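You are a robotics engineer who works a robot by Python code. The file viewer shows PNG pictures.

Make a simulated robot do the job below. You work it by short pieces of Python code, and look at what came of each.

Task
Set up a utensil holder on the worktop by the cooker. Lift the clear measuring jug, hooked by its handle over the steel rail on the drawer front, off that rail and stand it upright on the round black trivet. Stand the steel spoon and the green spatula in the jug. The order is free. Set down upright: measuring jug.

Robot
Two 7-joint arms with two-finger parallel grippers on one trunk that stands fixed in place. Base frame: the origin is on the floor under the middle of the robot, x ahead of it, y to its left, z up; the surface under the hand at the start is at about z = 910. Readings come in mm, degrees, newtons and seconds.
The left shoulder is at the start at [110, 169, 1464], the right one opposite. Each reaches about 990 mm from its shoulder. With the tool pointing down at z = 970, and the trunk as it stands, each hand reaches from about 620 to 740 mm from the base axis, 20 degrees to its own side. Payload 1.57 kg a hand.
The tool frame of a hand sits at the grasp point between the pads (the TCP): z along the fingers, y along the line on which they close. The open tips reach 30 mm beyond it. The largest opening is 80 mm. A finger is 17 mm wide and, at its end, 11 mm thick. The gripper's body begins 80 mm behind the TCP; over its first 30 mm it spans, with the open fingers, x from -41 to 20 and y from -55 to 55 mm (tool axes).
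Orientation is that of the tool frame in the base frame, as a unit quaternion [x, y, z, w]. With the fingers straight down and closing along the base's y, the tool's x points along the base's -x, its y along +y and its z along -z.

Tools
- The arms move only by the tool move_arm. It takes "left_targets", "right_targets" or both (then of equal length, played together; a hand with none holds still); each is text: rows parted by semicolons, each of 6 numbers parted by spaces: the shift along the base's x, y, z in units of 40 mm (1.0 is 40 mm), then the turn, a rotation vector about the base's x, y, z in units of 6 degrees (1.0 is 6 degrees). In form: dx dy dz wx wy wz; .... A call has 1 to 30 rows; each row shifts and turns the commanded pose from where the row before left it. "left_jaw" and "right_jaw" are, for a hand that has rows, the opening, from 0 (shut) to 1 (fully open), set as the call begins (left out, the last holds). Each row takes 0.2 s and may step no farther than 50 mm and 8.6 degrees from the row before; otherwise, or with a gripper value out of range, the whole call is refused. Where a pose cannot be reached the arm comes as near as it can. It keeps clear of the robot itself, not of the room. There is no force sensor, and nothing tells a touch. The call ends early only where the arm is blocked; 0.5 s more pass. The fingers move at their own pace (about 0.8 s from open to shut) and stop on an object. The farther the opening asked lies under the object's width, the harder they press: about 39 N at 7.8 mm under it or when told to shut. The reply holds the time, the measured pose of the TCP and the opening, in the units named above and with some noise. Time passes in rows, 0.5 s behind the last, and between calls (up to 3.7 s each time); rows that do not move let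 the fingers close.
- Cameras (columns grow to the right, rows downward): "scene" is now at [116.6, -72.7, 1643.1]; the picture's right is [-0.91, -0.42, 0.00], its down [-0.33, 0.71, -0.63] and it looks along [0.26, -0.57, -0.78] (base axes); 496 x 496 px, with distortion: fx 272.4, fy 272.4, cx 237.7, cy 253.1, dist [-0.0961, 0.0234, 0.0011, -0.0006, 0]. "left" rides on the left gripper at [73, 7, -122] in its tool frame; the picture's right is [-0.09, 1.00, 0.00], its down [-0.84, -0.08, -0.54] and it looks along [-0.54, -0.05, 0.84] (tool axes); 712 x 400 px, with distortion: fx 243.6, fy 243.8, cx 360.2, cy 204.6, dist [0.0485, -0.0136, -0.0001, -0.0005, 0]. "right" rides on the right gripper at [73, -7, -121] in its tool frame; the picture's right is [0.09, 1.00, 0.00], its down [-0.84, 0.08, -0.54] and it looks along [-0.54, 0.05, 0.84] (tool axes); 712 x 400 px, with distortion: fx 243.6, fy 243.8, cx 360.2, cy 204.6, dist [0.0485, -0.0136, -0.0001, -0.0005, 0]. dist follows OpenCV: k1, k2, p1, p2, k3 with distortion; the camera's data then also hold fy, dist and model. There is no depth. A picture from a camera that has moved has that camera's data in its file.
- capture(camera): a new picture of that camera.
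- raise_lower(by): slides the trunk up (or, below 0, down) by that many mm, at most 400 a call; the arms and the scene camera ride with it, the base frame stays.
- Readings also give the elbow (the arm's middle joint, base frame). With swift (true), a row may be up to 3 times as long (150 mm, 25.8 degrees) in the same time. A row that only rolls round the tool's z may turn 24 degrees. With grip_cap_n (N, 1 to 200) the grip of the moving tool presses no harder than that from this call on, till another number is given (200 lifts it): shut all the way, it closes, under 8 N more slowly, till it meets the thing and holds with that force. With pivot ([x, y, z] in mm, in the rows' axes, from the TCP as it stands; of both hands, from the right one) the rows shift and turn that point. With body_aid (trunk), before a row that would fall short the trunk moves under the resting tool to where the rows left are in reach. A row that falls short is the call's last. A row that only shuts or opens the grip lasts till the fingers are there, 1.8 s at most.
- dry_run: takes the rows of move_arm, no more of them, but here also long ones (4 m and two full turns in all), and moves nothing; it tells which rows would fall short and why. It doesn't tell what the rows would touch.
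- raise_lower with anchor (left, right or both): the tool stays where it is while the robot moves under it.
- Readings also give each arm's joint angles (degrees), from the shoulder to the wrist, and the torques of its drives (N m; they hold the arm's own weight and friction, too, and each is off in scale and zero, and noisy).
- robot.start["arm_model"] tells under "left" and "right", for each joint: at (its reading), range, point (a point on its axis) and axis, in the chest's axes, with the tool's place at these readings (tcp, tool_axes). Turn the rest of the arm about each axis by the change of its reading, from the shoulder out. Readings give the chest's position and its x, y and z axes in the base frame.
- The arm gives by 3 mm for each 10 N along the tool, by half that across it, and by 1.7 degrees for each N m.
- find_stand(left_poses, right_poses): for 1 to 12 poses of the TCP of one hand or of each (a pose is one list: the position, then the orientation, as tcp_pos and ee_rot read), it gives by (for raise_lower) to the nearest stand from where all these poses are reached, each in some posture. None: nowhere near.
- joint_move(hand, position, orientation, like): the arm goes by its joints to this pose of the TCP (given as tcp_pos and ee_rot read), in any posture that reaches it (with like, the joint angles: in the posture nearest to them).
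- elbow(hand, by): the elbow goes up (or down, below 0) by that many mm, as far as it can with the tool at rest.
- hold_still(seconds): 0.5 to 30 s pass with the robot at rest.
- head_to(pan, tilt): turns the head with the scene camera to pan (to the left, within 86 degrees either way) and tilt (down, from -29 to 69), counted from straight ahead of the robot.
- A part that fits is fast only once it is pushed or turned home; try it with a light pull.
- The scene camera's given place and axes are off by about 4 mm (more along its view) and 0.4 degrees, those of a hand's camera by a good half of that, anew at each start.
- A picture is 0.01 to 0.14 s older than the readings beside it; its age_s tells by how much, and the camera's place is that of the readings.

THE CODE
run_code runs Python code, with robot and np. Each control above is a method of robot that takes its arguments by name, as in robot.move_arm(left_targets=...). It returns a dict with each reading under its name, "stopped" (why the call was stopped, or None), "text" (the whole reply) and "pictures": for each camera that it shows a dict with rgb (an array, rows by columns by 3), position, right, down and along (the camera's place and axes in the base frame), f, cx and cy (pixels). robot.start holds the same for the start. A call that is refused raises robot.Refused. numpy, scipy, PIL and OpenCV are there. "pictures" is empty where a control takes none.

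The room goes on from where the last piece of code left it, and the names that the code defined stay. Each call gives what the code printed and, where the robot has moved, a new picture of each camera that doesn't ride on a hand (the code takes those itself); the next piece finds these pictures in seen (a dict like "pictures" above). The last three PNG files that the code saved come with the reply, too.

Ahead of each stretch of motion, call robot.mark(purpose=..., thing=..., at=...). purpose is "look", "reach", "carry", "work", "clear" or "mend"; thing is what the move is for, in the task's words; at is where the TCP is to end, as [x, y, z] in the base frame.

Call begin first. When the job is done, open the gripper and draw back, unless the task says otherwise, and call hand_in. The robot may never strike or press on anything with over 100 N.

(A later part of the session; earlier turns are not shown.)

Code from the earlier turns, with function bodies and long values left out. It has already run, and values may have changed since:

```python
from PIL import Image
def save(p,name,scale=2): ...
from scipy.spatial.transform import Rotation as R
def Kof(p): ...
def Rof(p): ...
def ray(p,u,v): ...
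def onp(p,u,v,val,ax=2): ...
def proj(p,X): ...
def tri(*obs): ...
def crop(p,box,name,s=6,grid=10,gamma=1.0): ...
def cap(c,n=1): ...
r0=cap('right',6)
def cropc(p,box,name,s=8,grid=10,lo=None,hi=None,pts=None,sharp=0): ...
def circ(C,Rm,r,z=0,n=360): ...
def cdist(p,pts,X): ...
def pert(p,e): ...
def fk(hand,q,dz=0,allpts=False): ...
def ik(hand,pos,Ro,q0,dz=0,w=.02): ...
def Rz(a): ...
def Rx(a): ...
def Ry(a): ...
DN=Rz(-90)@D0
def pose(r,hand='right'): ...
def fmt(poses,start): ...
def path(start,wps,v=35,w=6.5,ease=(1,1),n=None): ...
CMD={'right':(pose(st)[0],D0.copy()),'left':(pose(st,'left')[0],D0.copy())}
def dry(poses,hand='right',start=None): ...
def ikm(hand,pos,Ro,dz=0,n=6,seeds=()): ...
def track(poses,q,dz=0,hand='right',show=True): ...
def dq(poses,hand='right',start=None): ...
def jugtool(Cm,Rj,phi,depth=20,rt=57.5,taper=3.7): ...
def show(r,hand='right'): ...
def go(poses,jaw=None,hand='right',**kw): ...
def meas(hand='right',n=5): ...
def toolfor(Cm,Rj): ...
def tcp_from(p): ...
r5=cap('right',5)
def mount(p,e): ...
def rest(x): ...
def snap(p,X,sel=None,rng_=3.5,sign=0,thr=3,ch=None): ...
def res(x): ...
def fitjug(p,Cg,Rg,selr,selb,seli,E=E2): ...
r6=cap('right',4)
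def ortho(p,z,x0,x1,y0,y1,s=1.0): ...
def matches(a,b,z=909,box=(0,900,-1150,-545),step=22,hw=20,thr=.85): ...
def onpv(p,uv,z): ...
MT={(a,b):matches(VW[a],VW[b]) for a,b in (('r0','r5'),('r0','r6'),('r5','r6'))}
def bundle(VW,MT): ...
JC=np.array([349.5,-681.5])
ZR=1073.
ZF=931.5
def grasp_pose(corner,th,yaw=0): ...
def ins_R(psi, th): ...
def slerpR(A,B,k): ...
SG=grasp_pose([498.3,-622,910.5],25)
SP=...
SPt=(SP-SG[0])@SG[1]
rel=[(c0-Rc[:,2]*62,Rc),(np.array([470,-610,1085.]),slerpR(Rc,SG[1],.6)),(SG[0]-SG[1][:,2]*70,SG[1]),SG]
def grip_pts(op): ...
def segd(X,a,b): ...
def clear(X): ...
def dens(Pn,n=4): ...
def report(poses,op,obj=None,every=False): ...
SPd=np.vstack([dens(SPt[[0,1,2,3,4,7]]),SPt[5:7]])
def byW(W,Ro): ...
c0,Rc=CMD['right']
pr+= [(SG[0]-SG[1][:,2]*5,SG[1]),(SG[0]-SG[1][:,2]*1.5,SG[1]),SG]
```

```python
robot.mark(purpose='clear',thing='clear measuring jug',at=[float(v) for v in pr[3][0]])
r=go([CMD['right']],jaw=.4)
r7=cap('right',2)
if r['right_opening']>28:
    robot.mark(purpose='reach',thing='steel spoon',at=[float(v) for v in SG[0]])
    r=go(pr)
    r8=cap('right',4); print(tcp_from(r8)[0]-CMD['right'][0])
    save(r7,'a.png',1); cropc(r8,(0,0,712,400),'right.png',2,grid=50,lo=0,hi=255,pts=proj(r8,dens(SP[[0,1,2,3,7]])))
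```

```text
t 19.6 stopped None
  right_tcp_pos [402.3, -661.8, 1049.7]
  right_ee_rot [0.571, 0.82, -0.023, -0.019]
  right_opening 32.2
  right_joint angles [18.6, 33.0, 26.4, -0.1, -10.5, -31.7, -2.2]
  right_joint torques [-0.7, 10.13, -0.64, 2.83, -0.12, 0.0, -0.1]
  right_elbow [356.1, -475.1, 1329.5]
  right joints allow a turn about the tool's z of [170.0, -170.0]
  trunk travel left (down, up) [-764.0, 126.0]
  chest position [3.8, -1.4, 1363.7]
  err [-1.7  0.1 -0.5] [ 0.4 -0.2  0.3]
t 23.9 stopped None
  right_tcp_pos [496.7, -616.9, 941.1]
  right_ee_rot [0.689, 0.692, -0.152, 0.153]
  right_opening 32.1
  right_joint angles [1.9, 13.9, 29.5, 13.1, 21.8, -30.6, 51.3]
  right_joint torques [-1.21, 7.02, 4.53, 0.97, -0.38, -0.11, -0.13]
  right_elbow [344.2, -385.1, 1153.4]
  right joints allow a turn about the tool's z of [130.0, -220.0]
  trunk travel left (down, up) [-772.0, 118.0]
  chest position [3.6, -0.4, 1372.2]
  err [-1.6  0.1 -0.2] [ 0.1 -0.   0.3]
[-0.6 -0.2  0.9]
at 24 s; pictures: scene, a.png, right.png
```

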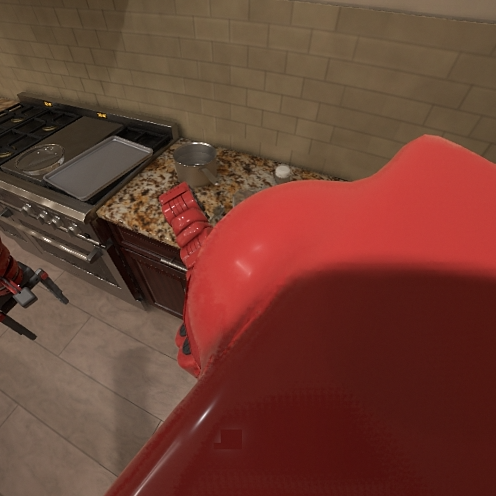

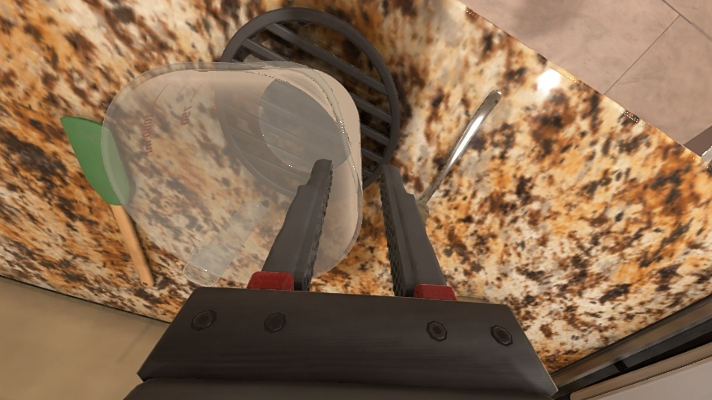

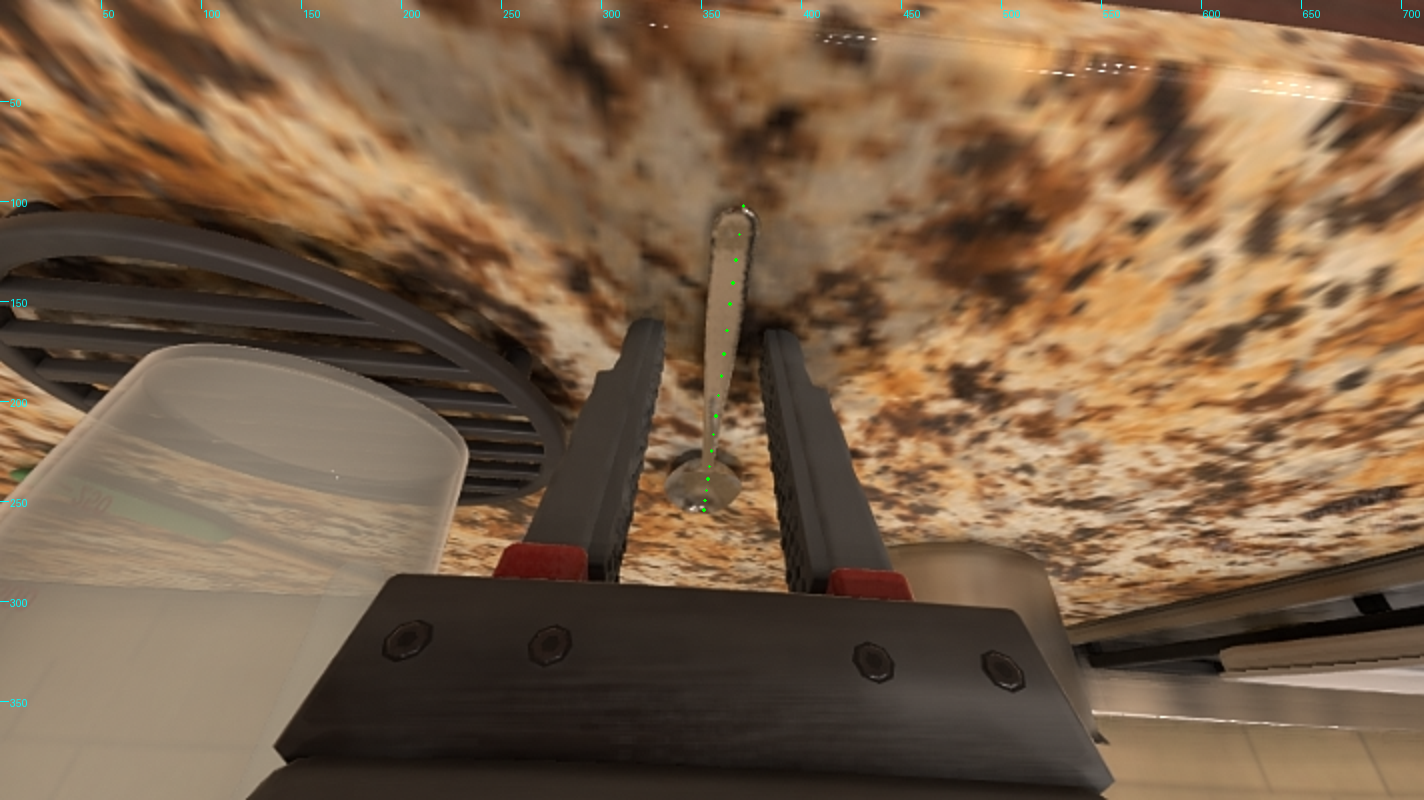

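```python
VW={'r0':r0,'r5':r5,'r6':r6,'r8':r8}
MT[('r6','r8')]=matches(r6,r8,910,(420,760,-760,-545),step=14,hw=14,thr=.85); print(len(MT[('r6','r8')]))
bx=bundle(VW,MT)
m8=pert(mount(r8,bx[1:7]),bx[-6:]); T8=tcp_from(r8)
F=np.array([[x,s*y,z] for s in(-1,1) for x,y,z in ((8.5,16,30),(8.5,27,30),(-8.5,16,30),(8.5,16,0))])
print('cam height over top',m8['position'][2]-bx[0],'corner z',(F@T8[1].T+T8[0])[:,2])
cropc(r8,(290,95,420,215),'a.png',8,sharp=.5,pts=proj(mount(r8,bx[1:7]),F@T8[1].T+T8[0]))
```

```text
151
[912.76, 2.5, 0.63, -1.55, -0.32, 0.08, -0.01, -0.14, 0.04, -0.29, -0.04, -0.1, -0.03, 0.24, -0.01, 0.22, -0.03, -0.07, 0.1, -0.71, -0.42, -0.32, 0.06, 0.02, -0.0, 0.44, 0.35, 0.42, 0.03, -0.02, -0.03] [1.71, 0.89, 1.12, 1.98, 0.07, 0.12, 0.14] 0.056570454347976806
cam height over top 110.01790350235092 corner z [911.5 911.5 918.6 938.7 911.4 911.4 918.6 938.6]
at 24 s; pictures: a.png
```

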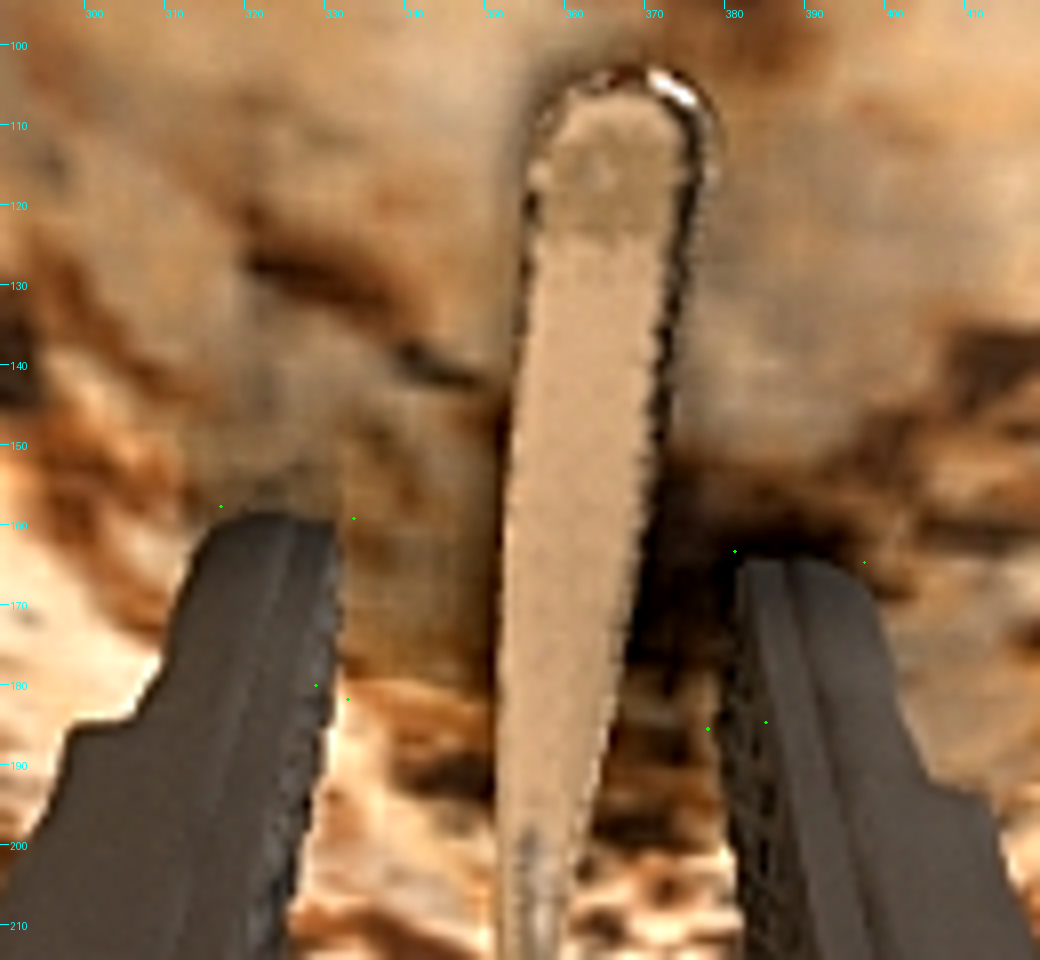

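```python
r=go([(CMD['right'][0]+[1.5,0,0],CMD['right'][1])],jaw=0)
r9=cap('right',3); cropc(r9,(240,80,480,300),'a.png',4,sharp=.5)
print(tcp_from(r9)[0]-CMD['right'][0])
def spoon_route(start,psi,thi,extra=0):
    Ri,hd=ins_R(psi,thi); tipb=np.r_[JC-hd[:2]*15,ZF+1]; Pi=tipb-Ri@SPt[-1]; Pa=np.r_[JC-hd[:2]*8,ZR+22]-Ri@SPt[-1]
    R1=Rx(-18)@DN; R2=Rz(22)@Rx(-4)@DN; R3=slerpR(R2,Ri,.6)
    w=[byW([503,-522,1205],R1),byW([515,-530,1295],R2),byW([500,-560,1380+extra],R3),(Pa,Ri)]
    return path(start,w,v=35,w=7.2),Pi,Ri
for psi,thi in ((210,48),(220,48),(230,50)):
    pp,Pi,Ri=spoon_route(CMD['right'],psi,thi); report(pp,12,SPd)
    print(psi,len(pp),dq(pp+[(Pi,Ri),(Pi-Ri[:,2]*60+[0,0,30],Ri)]))
```

```text
t 24.8 stopped None
  right_tcp_pos [500.5, -616.9, 941.4]
  right_ee_rot [0.688, 0.693, -0.151, 0.153]
  right_opening 9.6
  right_joint angles [1.6, 14.2, 29.3, 12.8, 21.1, -30.4, 50.9]
  right_joint torques [-0.58, 6.47, 5.47, -0.69, -0.66, -0.79, -0.05]
  right_elbow [346.5, -383.9, 1156.0]
  right joints allow a turn about the tool's z of [130.0, -220.0]
  trunk travel left (down, up) [-772.0, 118.0]
  chest position [3.9, -0.6, 1372.1]
  err [0.7 0.1 0.1] [ 0.2 -0.1  0.4]
[1.  1.5 0.3]
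jug,jughandle,panhandle,trivet,top,timer,wall: hand [ 57. 163. 112.  55.  12. 363. 441.] obj [ 10.  96.  59.  54.  12. 267. 400.]
210 23 every row is in reach
jug,jughandle,panhandle,trivet,top,timer,wall: hand [ 57. 162. 112.  55.  12. 361. 436.] obj [ 13.  98.  59.  54.  12. 267. 400.]
220 24 every row is in reach
jug,jughandle,panhandle,trivet,top,timer,wall: hand [ 57. 164. 112.  55.  12. 363. 437.] obj [ 11.  98.  59.  54.  12. 267. 400.]
230 25 every row is in reach
at 25 s; pictures: scene, a.png
```

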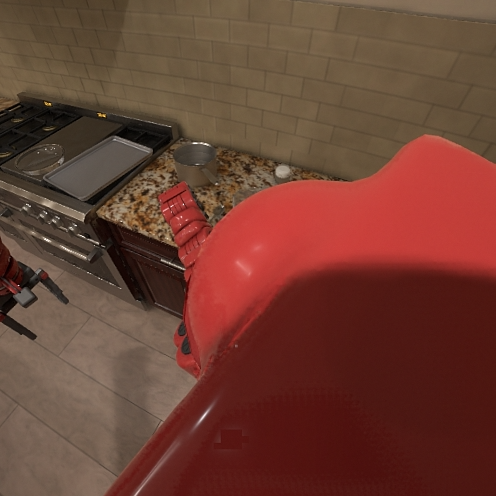

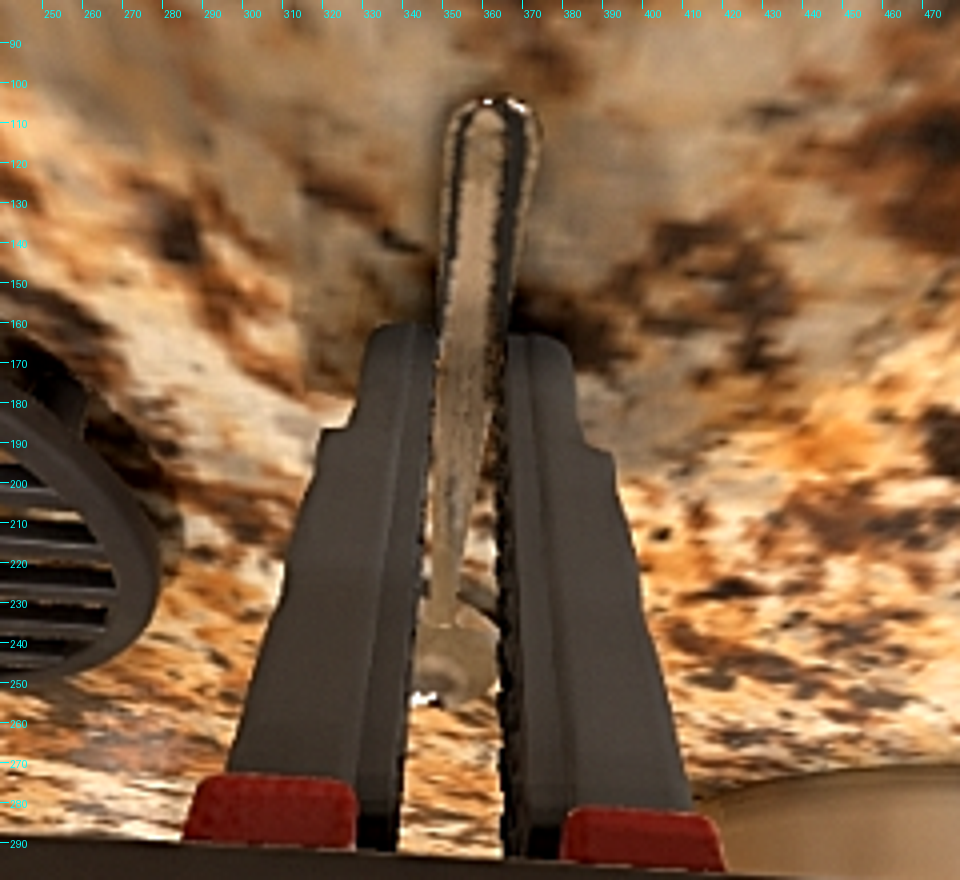

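```python
psi,thi=215,48
Ri,hd=ins_R(psi,thi); Pa=np.r_[JC-hd[:2]*8,ZR+24]-Ri@SPt[-1]
c0,Rc=CMD['right']
L1=(c0+[1,22,42],Rx(-23)@DN)
pl=path(CMD['right'],[L1],v=20,w=5,n=4); report(pl,12,SPd)
robot.mark(purpose='carry',thing='steel spoon',at=[float(v) for v in np.r_[JC-hd[:2]*15,ZF+1]-Ri@SPt[-1]])
r=go(pl)
r10=cap('right',3); cropc(r10,(240,80,480,300),'a.png',4,sharp=.5)
```

```text
jug,jughandle,panhandle,trivet,top,timer,wall: hand [ 58. 183. 112.  54.   7. 375. 526.] obj [ 85. 148.  70.  54.   8. 266. 398.]
t 26.4 stopped None
  right_tcp_pos [500.2, -594.4, 983.1]
  right_ee_rot [0.691, 0.695, -0.14, 0.14]
  right_opening 9.6
  right_joint angles [4.2, 13.5, 30.3, 16.3, 26.7, -34.4, 54.6]
  right_joint torques [0.02, 10.28, 6.43, 1.86, -0.67, 0.64, -0.08]
  right_elbow [332.8, -390.5, 1177.3]
  right joints allow a turn about the tool's z of [120.0, -220.0]
  trunk travel left (down, up) [-778.0, 112.0]
  chest position [4.4, -2.0, 1381.0]
  err [-0.6  0.6 -0.2] [0.2 0.1 0.3]
at 26 s; pictures: scene, a.png
```

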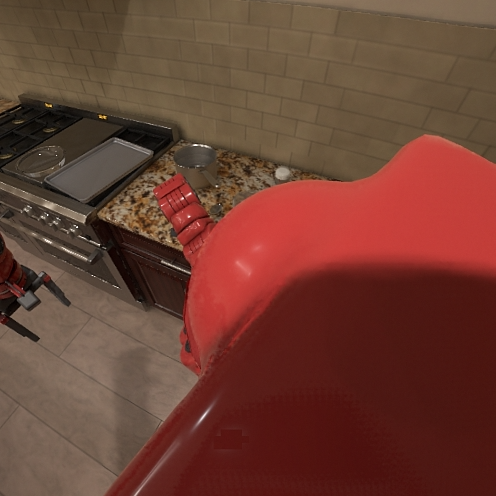

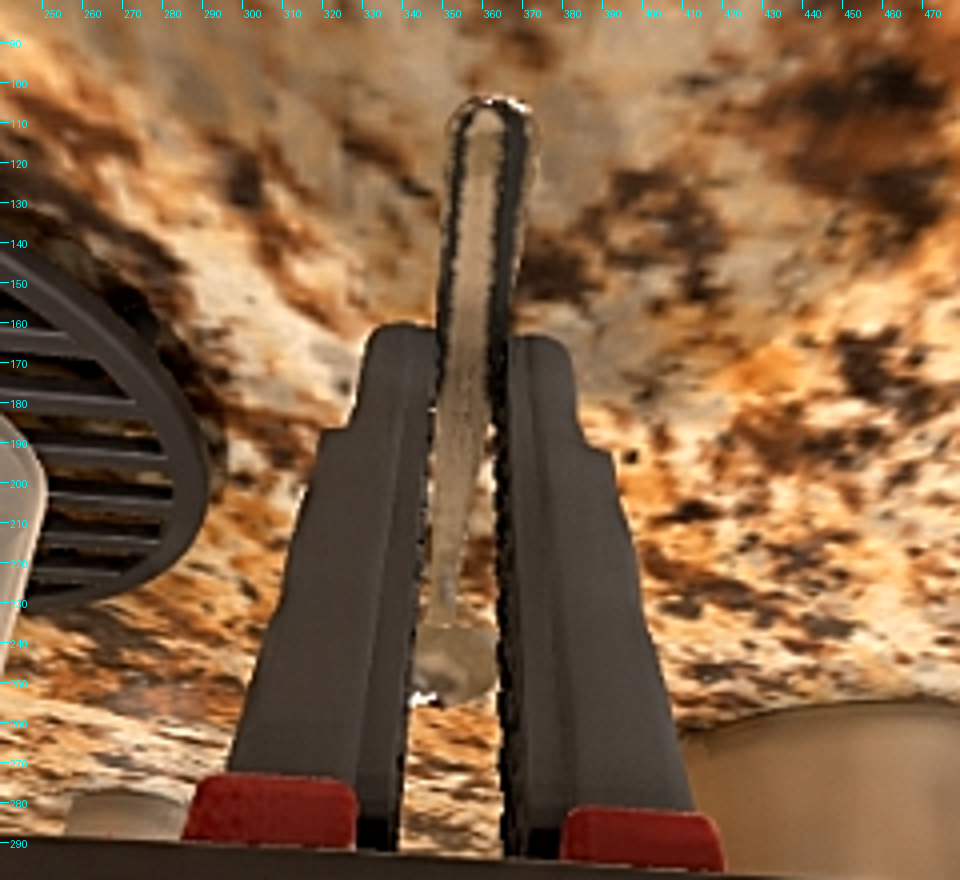

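```python
Eb=bx[1:7].copy()
m7=mount(r7,Eb); m8=mount(r8,Eb)
cropc(r7,(90,45,380,300),'a.png',4,sharp=.5,pts=proj(m7,np.r_[circ(np.r_[JC,ZR],np.eye(3),59.4,0,120),circ(np.r_[JC,927],np.eye(3),50.1,0,90)]))
cropc(r8,(0,95,300,300),'b.png',4,sharp=.5,pts=proj(m8,np.r_[circ(np.r_[JC,927],np.eye(3),50.1,0,90),circ(np.r_[348,-680.5,927],np.eye(3),89,0,120)]))
R2=Rz(22)@Rx(-4)@DN; R3=slerpR(R2,Ri,.6)
for ex in (0,8,16):
    pp=path(CMD['right'],[byW([515,-532,1285],R2),byW([502,-562,1382+ex],R3),(Pa,Ri)],v=35,w=7.2); report(pp,12,SPd)
    Pi=np.r_[JC-hd[:2]*15,ZF+1]-Ri@SPt[-1]
    print(ex,len(pp),dq(pp+[(Pi,Ri),(Pi-Ri[:,2]*60+[0,0,30],Ri)]))
```

```text
jug,jughandle,panhandle,trivet,top,timer,wall: hand [ 70. 164. 136.  78.  50. 364. 438.] obj [ 14.  98.  63.  67.  46. 292. 424.]
0 22 every row is in reach
jug,jughandle,panhandle,trivet,top,timer,wall: hand [ 70. 164. 136.  78.  50. 364. 438.] obj [ 17.  98.  63.  67.  46. 292. 424.]
8 22 every row is in reach
jug,jughandle,panhandle,trivet,top,timer,wall: hand [ 70. 164. 136.  78.  50. 364. 438.] obj [ 21.  98.  63.  66.  45. 292. 424.]
16 22 every row is in reach
at 26 s; pictures: scene, a.png, b.png
```

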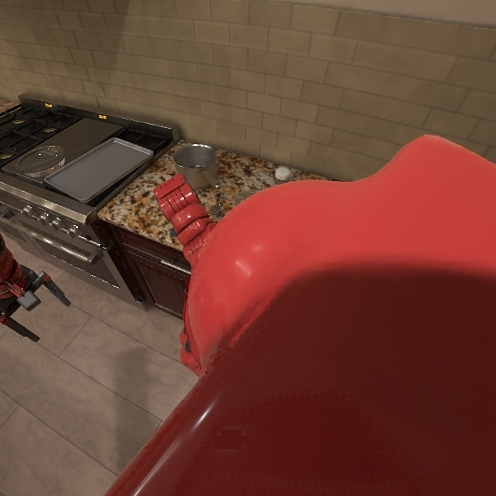

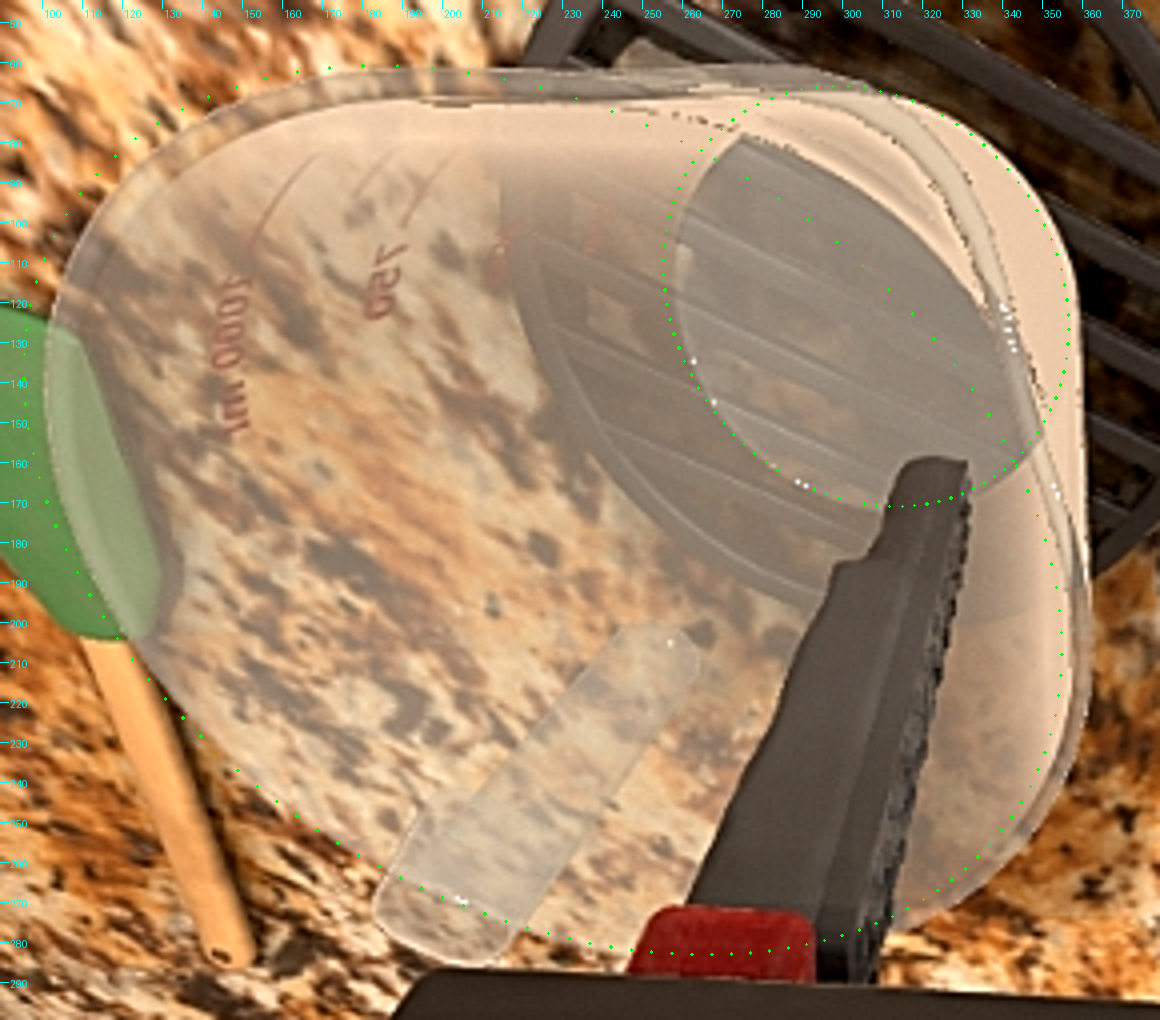

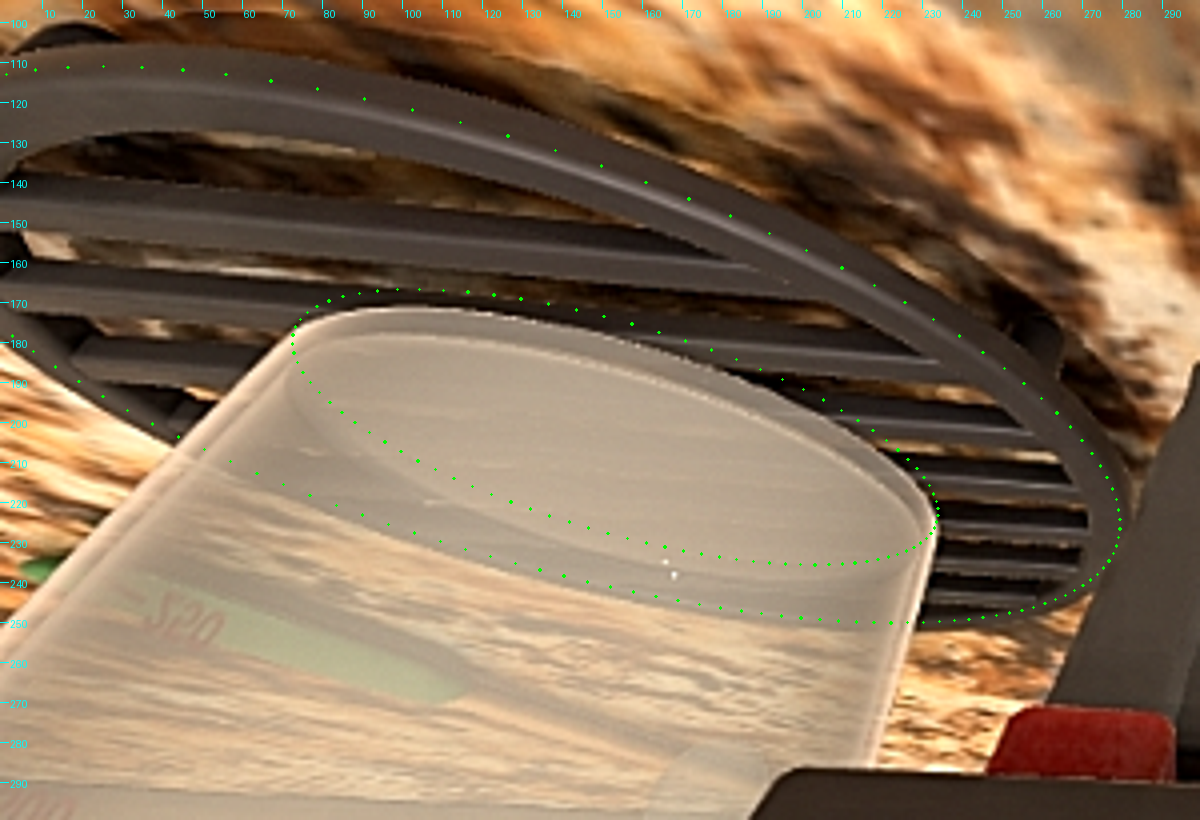

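```python
JC=np.array([350.5,-682]); ZF=933.5; ZR=1074
Pa=np.r_[JC-hd[:2]*8,ZR+24]-Ri@SPt[-1]
pp=path(CMD['right'],[byW([515,-532,1285],R2),byW([502,-562,1396],R3),(Pa,Ri)],v=35,w=7.2); report(pp,12,SPd)
Pi=np.r_[JC-hd[:2]*15,ZF+1]-Ri@SPt[-1]
t=dq(pp+[(Pi,Ri),(Pi-Ri[:,2]*60+[0,0,30],Ri)]); print(t)
if t.startswith('every'):
    r=go(pp)
    r11=cap('right',3); m11=mount(r11,Eb); T11=tcp_from(r11); print(T11[0]-CMD['right'][0])
    cropc(r11,(0,0,712,400),'right.png',2,grid=50,lo=0,hi=255,pts=proj(m11,np.r_[circ(np.r_[JC,ZR],np.eye(3),59.4,0,60),circ(np.r_[JC,ZF],np.eye(3),48,0,40),SPt@T11[1].T+T11[0]]))
```

```text
jug,jughandle,panhandle,trivet,top,timer,wall: hand [ 69. 165. 136.  78.  50. 364. 438.] obj [ 19.  99.  63.  66.  46. 292. 424.]
every row is in reach
t 31.4 stopped None
  right_tcp_pos [337.2, -691.8, 1244.0]
  right_ee_rot [-0.274, 0.871, -0.123, -0.39]
  right_opening 9.6
  right_joint angles [6.5, 34.2, 24.5, 3.1, -59.3, -33.7, -107.3]
  right_joint torques [-0.04, 9.89, -1.19, 3.39, -1.72, 0.45, -0.04]
  right_elbow [420.0, -404.5, 1378.9]
  right joints allow a turn about the tool's z of [280.0, -70.0]
  trunk travel left (down, up) [-778.0, 112.0]
  chest position [4.4, -2.0, 1371.8]
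  err [-1.   0.5 -1.9] [-0.2  0.2 -0.1]
[ 1.1  0.4 -1.9]
at 31 s; pictures: scene, right.png
```

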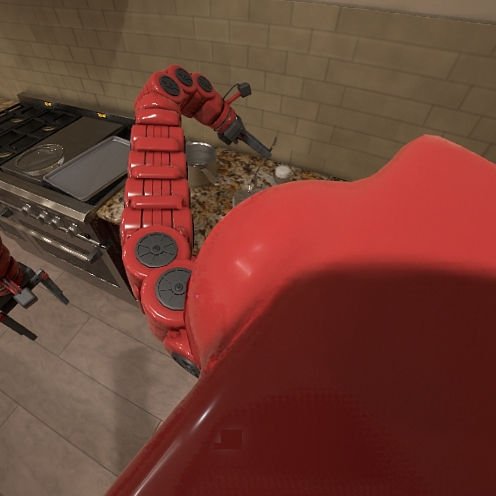

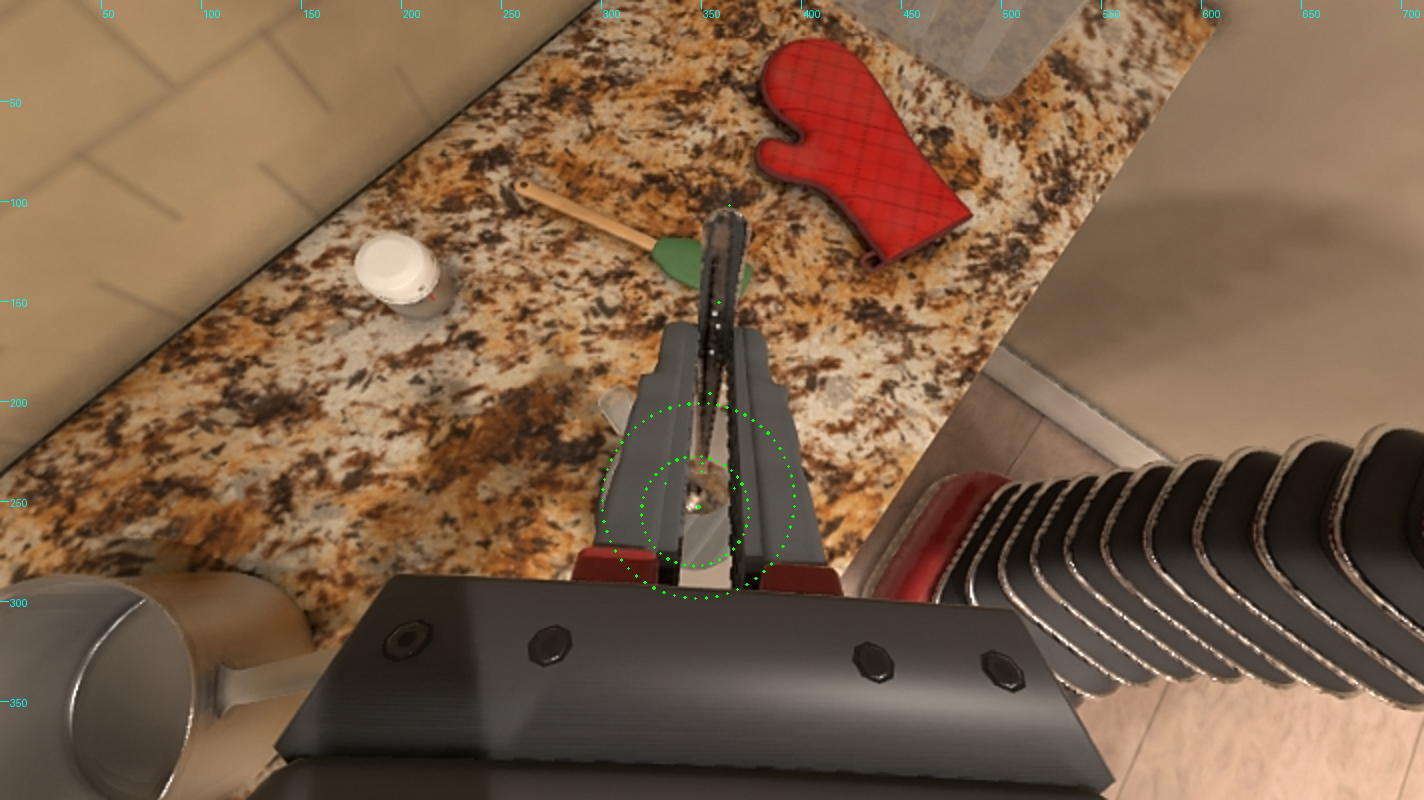

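```python
for th2,off in ((48,15),(44,15),(42,15),(42,20)):
    Ri2,_=ins_R(psi,th2); Pi=np.r_[JC-hd[:2]*off,ZF+1.5]-Ri2@SPt[-1]
    X=SPt@Ri2.T+Pi; d=X[0]-X[-1]
    print(th2,off,Pi,'lean',np.degrees(np.arccos(d[2]/np.linalg.norm(d))),'lowest',X[:,2].min()); report([(Pi,Ri2)],26,SPd[:-3])
    pd_=path(CMD['right'],[(Pi+[0,0,25],Ri2)],v=25,w=4,ease=(1,0))+[(Pi+[0,0,z],Ri2) for z in (11,4,0)]
    print(len(pd_),dq(pd_+[(Pi-Ri2[:,2]*60+[0,0,25],Ri2)]))
for n,(u,v) in dict(root=(326,123),end=(256,92),mitt1=(432,133),mitt2=(486,107),mitt3=(378,77),mitt4=(405,20),box=(495,50),timer=(205,150)).items(): print(n,onp(m11,u,v,917))
m6b=mount(r6,Eb)
print(tri((m11,256,92),(m6b,149,283)),tri((m11,326.5,123),(m6b,118.5,202)))
cropc(r11,(245,75,385,160),'a.png',8,sharp=.5)
```

```text
48 15 [ 343.9 -688.3 1082.9] lean 20.041676639418768 lowest 935.0
jug,jughandle,panhandle,trivet,top,timer,wall: hand [ 12.  43.  91. 130. 147. 278. 436.] obj [ 19.  65. 158.  15.  32. 299. 448.]
10 every row is in reach
44 15 [ 335.5 -694.2 1080.9] lean 24.040772752111742 lowest 935.0
jug,jughandle,panhandle,trivet,top,timer,wall: hand [  4.  37.  96. 126. 143. 272. 431.] obj [  9.  61. 160.  14.  31. 294. 441.]
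10 every row is in reach
42 15 [ 331.4 -697.1 1079.6] lean 26.04041974302767 lowest 935.0
jug,jughandle,panhandle,trivet,top,timer,wall: hand [ -1.  35.  99. 125. 142. 269. 428.] obj [  3.  59. 162.  14.  31. 291. 438.]
10 every row is in reach
42 20 [ 335.5 -694.2 1079.6] lean 26.04041974302767 lowest 935.0
jug,jughandle,panhandle,trivet,top,timer,wall: hand [  4.  37.  98. 125. 142. 271. 431.] obj [  8.  61. 159.  14.  31. 293. 441.]
10 every row is in reach
root [ 164.  -890.6  917. ]
end [  204.8 -1049.4   917. ]
mitt1 [  33.4 -701.3  917. ]
mitt2 [-101.  -643.1  917. ]
mitt3 [  -2.9 -877.3  917. ]
mitt4 [-177.4 -926.4  917. ]
box [-251.8 -708.8  917. ]
timer [  365.3 -1028.    917. ]
(array([  204. , -1043.6,   923.1]), [3.1, 3.1]) (array([ 165.7, -886.3,  923.7]), [0.7, 0.7])
at 31 s; pictures: scene, a.png
```

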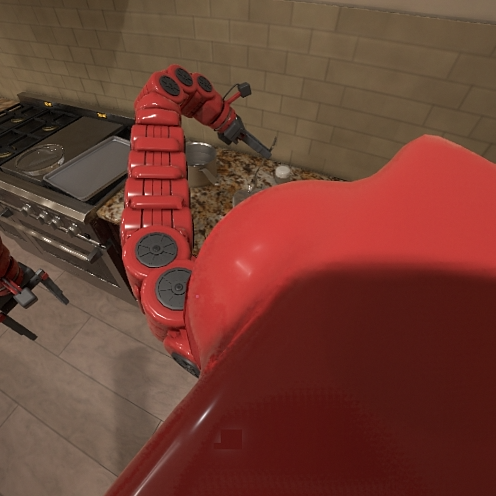

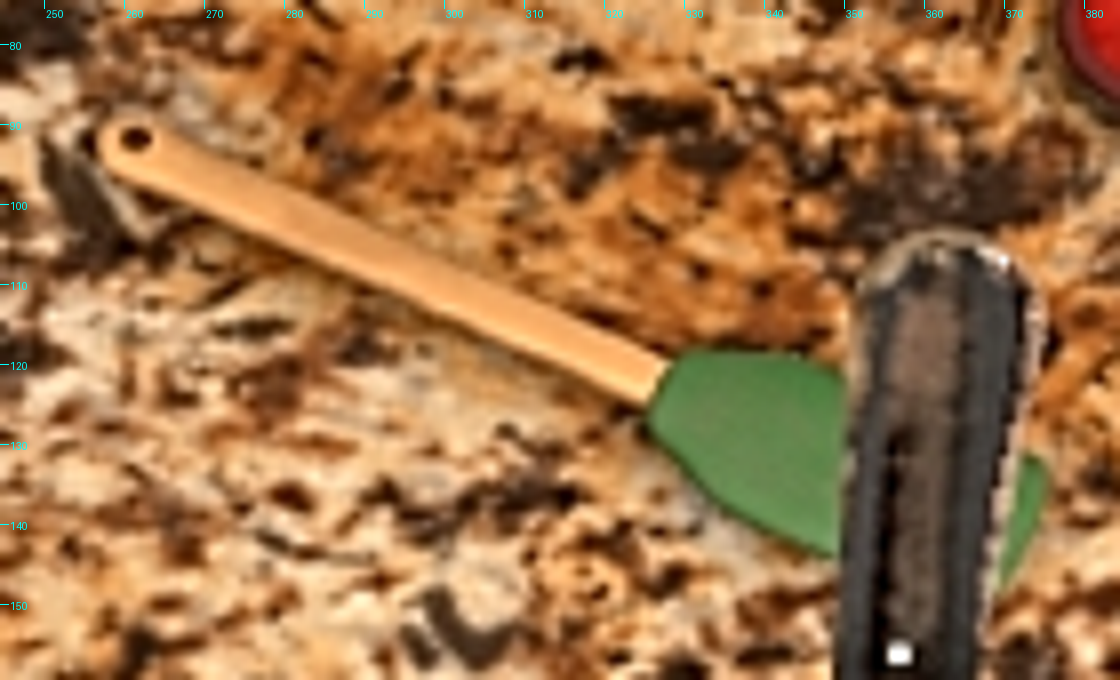

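```python
Pi=np.r_[JC-hd[:2]*15,ZF+1.5]-Ri@SPt[-1]
pd_=path(CMD['right'],[(Pi+[0,0,25],Ri)],v=25,w=4,ease=(1,0))+[(Pi+[0,0,z],Ri) for z in (11,4,0)]
r=go(pd_)
r12=cap('right',3); m12=mount(r12,Eb); T12=tcp_from(r12); print(T12[0]-CMD['right'][0])
cropc(r12,(0,0,712,400),'right.png',2,grid=50,lo=0,hi=255,pts=proj(m12,np.r_[circ(np.r_[JC,ZR],np.eye(3),59.4,0,60),circ(np.r_[JC,ZF],np.eye(3),48,0,40)]))
cropc(r12,(240,80,480,300),'a.png',4,sharp=.5)
```

```text
t 33.9 stopped None
  right_tcp_pos [342.3, -688.5, 1081.3]
  right_ee_rot [-0.275, 0.872, -0.119, -0.387]
  right_opening 9.6
  right_joint angles [3.9, 28.6, 26.9, 0.9, -44.2, -29.6, -92.3]
  right_joint torques [-0.88, 9.63, 1.5, 3.76, -1.62, 0.21, -0.04]
  right_elbow [416.7, -404.3, 1278.9]
  right joints allow a turn about the tool's z of [270.0, -110.0]
  trunk travel left (down, up) [-778.0, 112.0]
  chest position [4.6, -2.2, 1371.8]
  err [-1.6 -0.2 -1.6] [ 0.4 -0.  -0.1]
[ 0.8  1.5 -1.8]
at 34 s; pictures: scene, right.png, a.png
```

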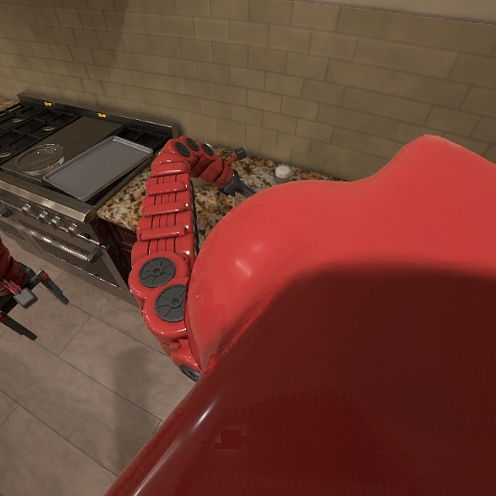

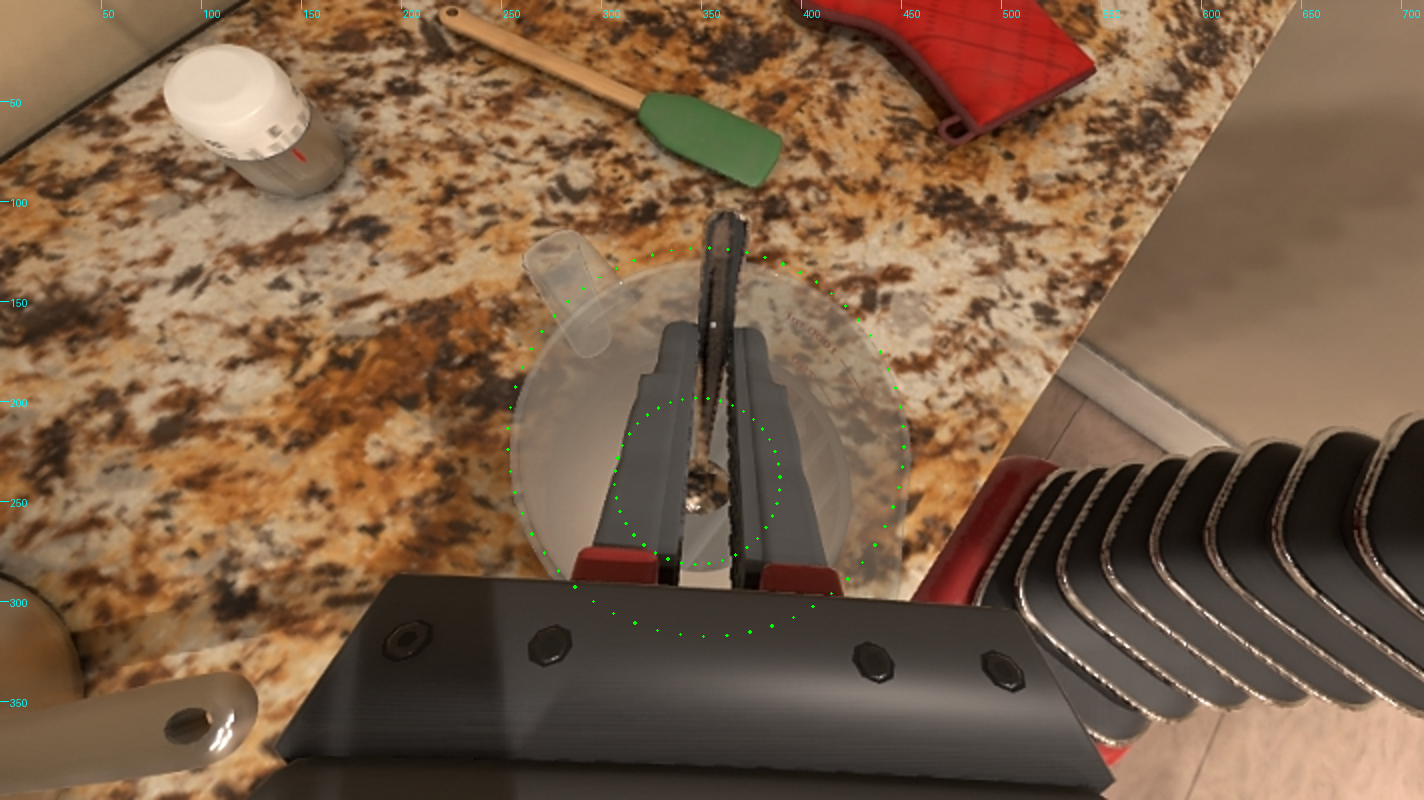

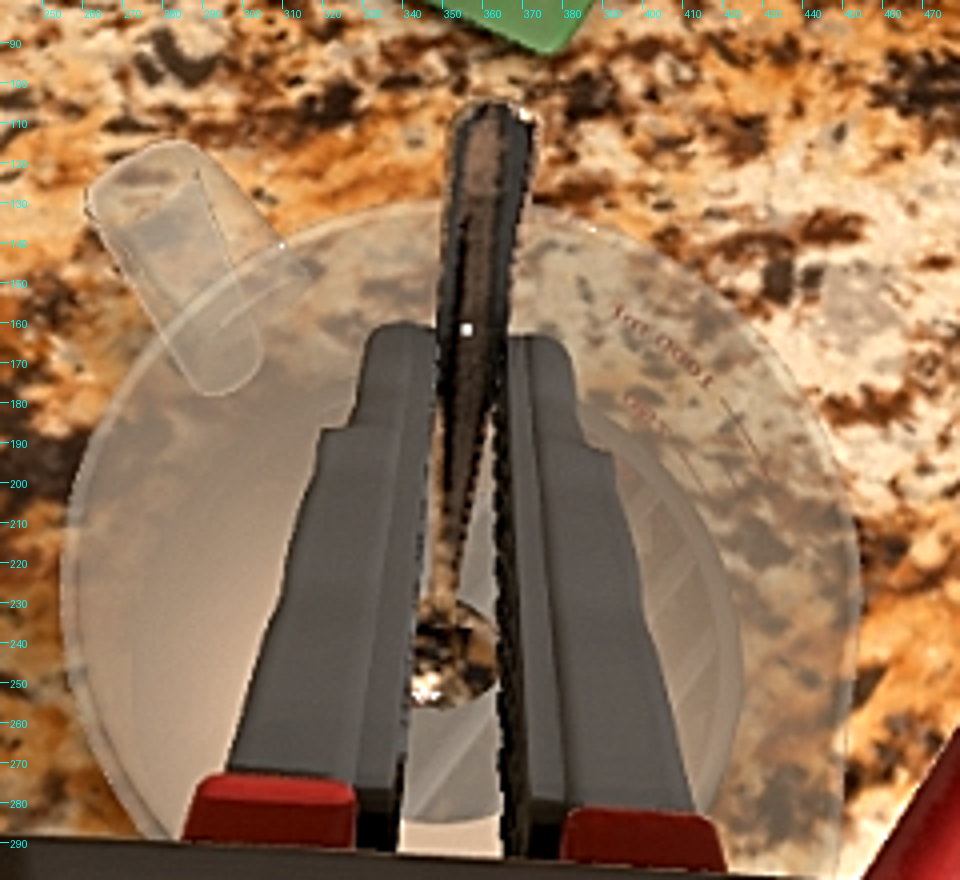

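```python
robot.mark(purpose='clear',thing='steel spoon',at=[float(v) for v in Pi-Ri[:,2]*50+[0,0,40]])
r=go([CMD['right']],jaw=.3)
r13=cap('right',4); m13=mount(r13,Eb)
cropc(r13,(200,0,500,300),'a.png',4,sharp=.5)
```

```text
t 34.4 stopped None
  right_tcp_pos [344.0, -688.8, 1081.5]
  right_ee_rot [-0.276, 0.872, -0.12, -0.387]
  right_opening 24.0
  right_joint angles [4.3, 28.6, 26.6, 0.9, -44.3, -29.6, -92.4]
  right_joint torques [-0.17, 9.45, 1.21, 2.91, -1.58, 0.11, -0.1]
  right_elbow [416.3, -402.7, 1279.7]
  right joints allow a turn about the tool's z of [270.0, -100.0]
  trunk travel left (down, up) [-772.0, 118.0]
  chest position [4.5, -2.1, 1371.8]
  err [ 0.1 -0.5 -1.4] [ 0.3 -0.   0. ]
at 34 s; pictures: scene, a.png
```

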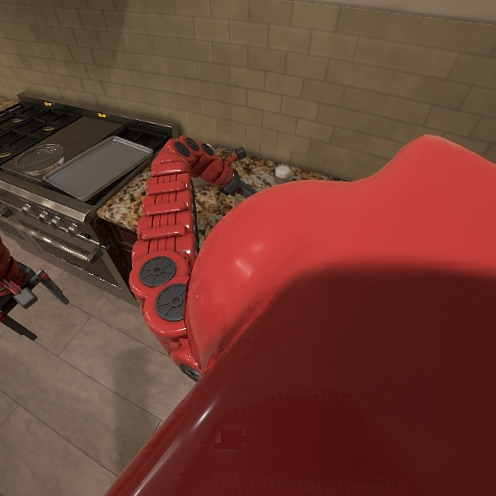

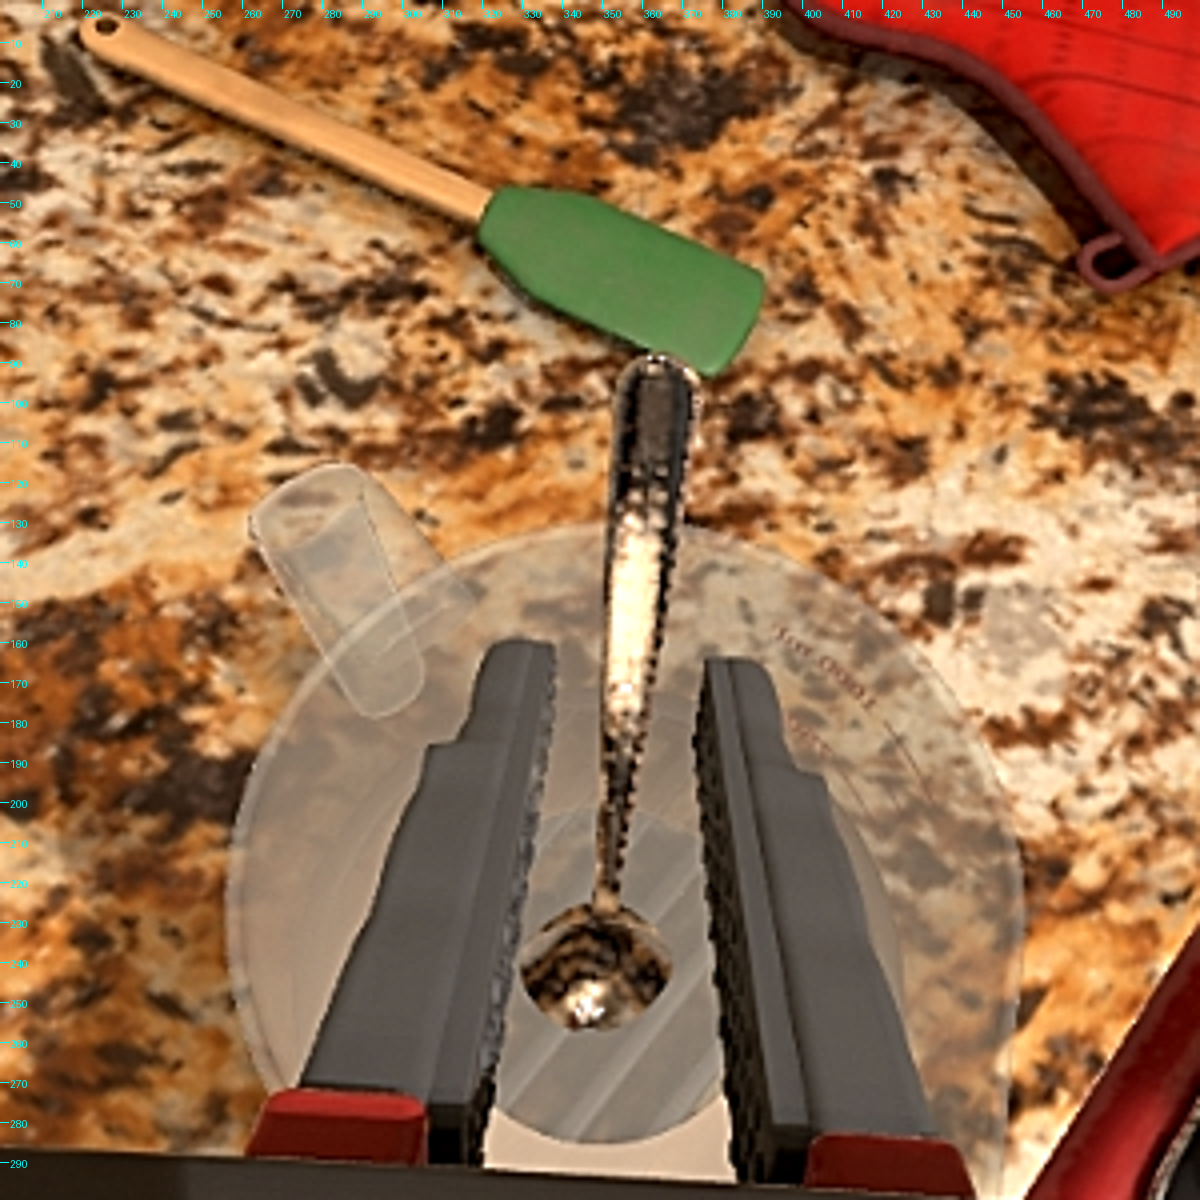

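```python
VW={'r0':r0,'r5':r5,'r6':r6,'r8':r8,'r11':r11,'r13':r13}
def matches2(a,b,z,box,step=18,hw=16,thr=.85):
    m=matches(a,b,z,box,step,hw,thr); return m
MT[('r11','r13')]=matches2(r11,r13,912,(-50,700,-1150,-545))
MT[('r0','r11')]=matches2(r0,r11,912,(100,700,-1150,-545))
MT[('r6','r13')]=matches2(r6,r13,912,(-50,700,-1150,-545))
MT[('r6','r11')]=matches2(r6,r11,912,(-50,700,-1150,-545))
print({k:len(v) for k,v in MT.items()})
bx=bundle(VW,MT); Eb=bx[1:7].copy(); ZT=bx[0]
V={n:pert(mount(VW[n],Eb),bx[7+6*i:13+6*i]) for i,n in enumerate(VW)}
print('hole',tri((V['r13'],225.7,6),(V['r11'],261.3,91.7),(V['r6'],147,280.5)))
print('root',tri((V['r13'],321,51),(V['r11'],326.6,122.5),(V['r6'],118.5,202)))
print('c1',tri((V['r13'],390,68),(V['r11'],375.3,133),(V['r6'],64,116)),'c2',tri((V['r13'],378,93),(V['r6'],113,128)))
A,_=ortho(V['r13'],ZT+5,80,260,-1080,-760,.25); B,_=ortho(V['r6'],ZT+5,80,260,-1080,-760,.25); Cc,_=ortho(V['r11'],ZT+5,80,260,-1080,-760,.25)
Image.fromarray(np.hstack([A,Cc,B])).resize((1440,853),Image.LANCZOS).save('a.png')
```

```text
{('r0', 'r5'): 159, ('r0', 'r6'): 144, ('r5', 'r6'): 383, ('r6', 'r8'): 151, ('r11', 'r13'): 494, ('r0', 'r11'): 293, ('r6', 'r13'): 180, ('r6', 'r11'): 155}
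[912.32, 2.84, 0.57, -0.76, -0.31, 0.05, 0.05, 0.05, -0.24, -0.4, -0.01, -0.09, -0.03, 0.23, 0.01, 0.28, -0.01, -0.07, 0.1, -0.69, -0.4, -0.23, 0.08, 0.03, -0.0, 0.55, 0.69, 0.43, 0.04, 0.01, -0.05, -1.07, 0.73, 0.0, 0.04, -0.05, 0.02, 0.25, -0.37, -0.05, -0.01, 0.01, -0.03] [0.96, 0.6, 0.51, 1.21, 0.05, 0.06, 0.09] 0.04866531306325328
hole (array([  198.3, -1035.9,   922.6]), [0.5, 0.1, 0.4])
root (array([ 163.8, -886.5,  922.2]), [0.5, 0.2, 0.3])
c1 (array([ 113.7, -795.1,  917.6]), [0.8, 0.6, 0.2]) c2 (array([ 163.1, -782.1,  921.2]), [0.9, 0.9])
at 34 s; pictures: a.png
```

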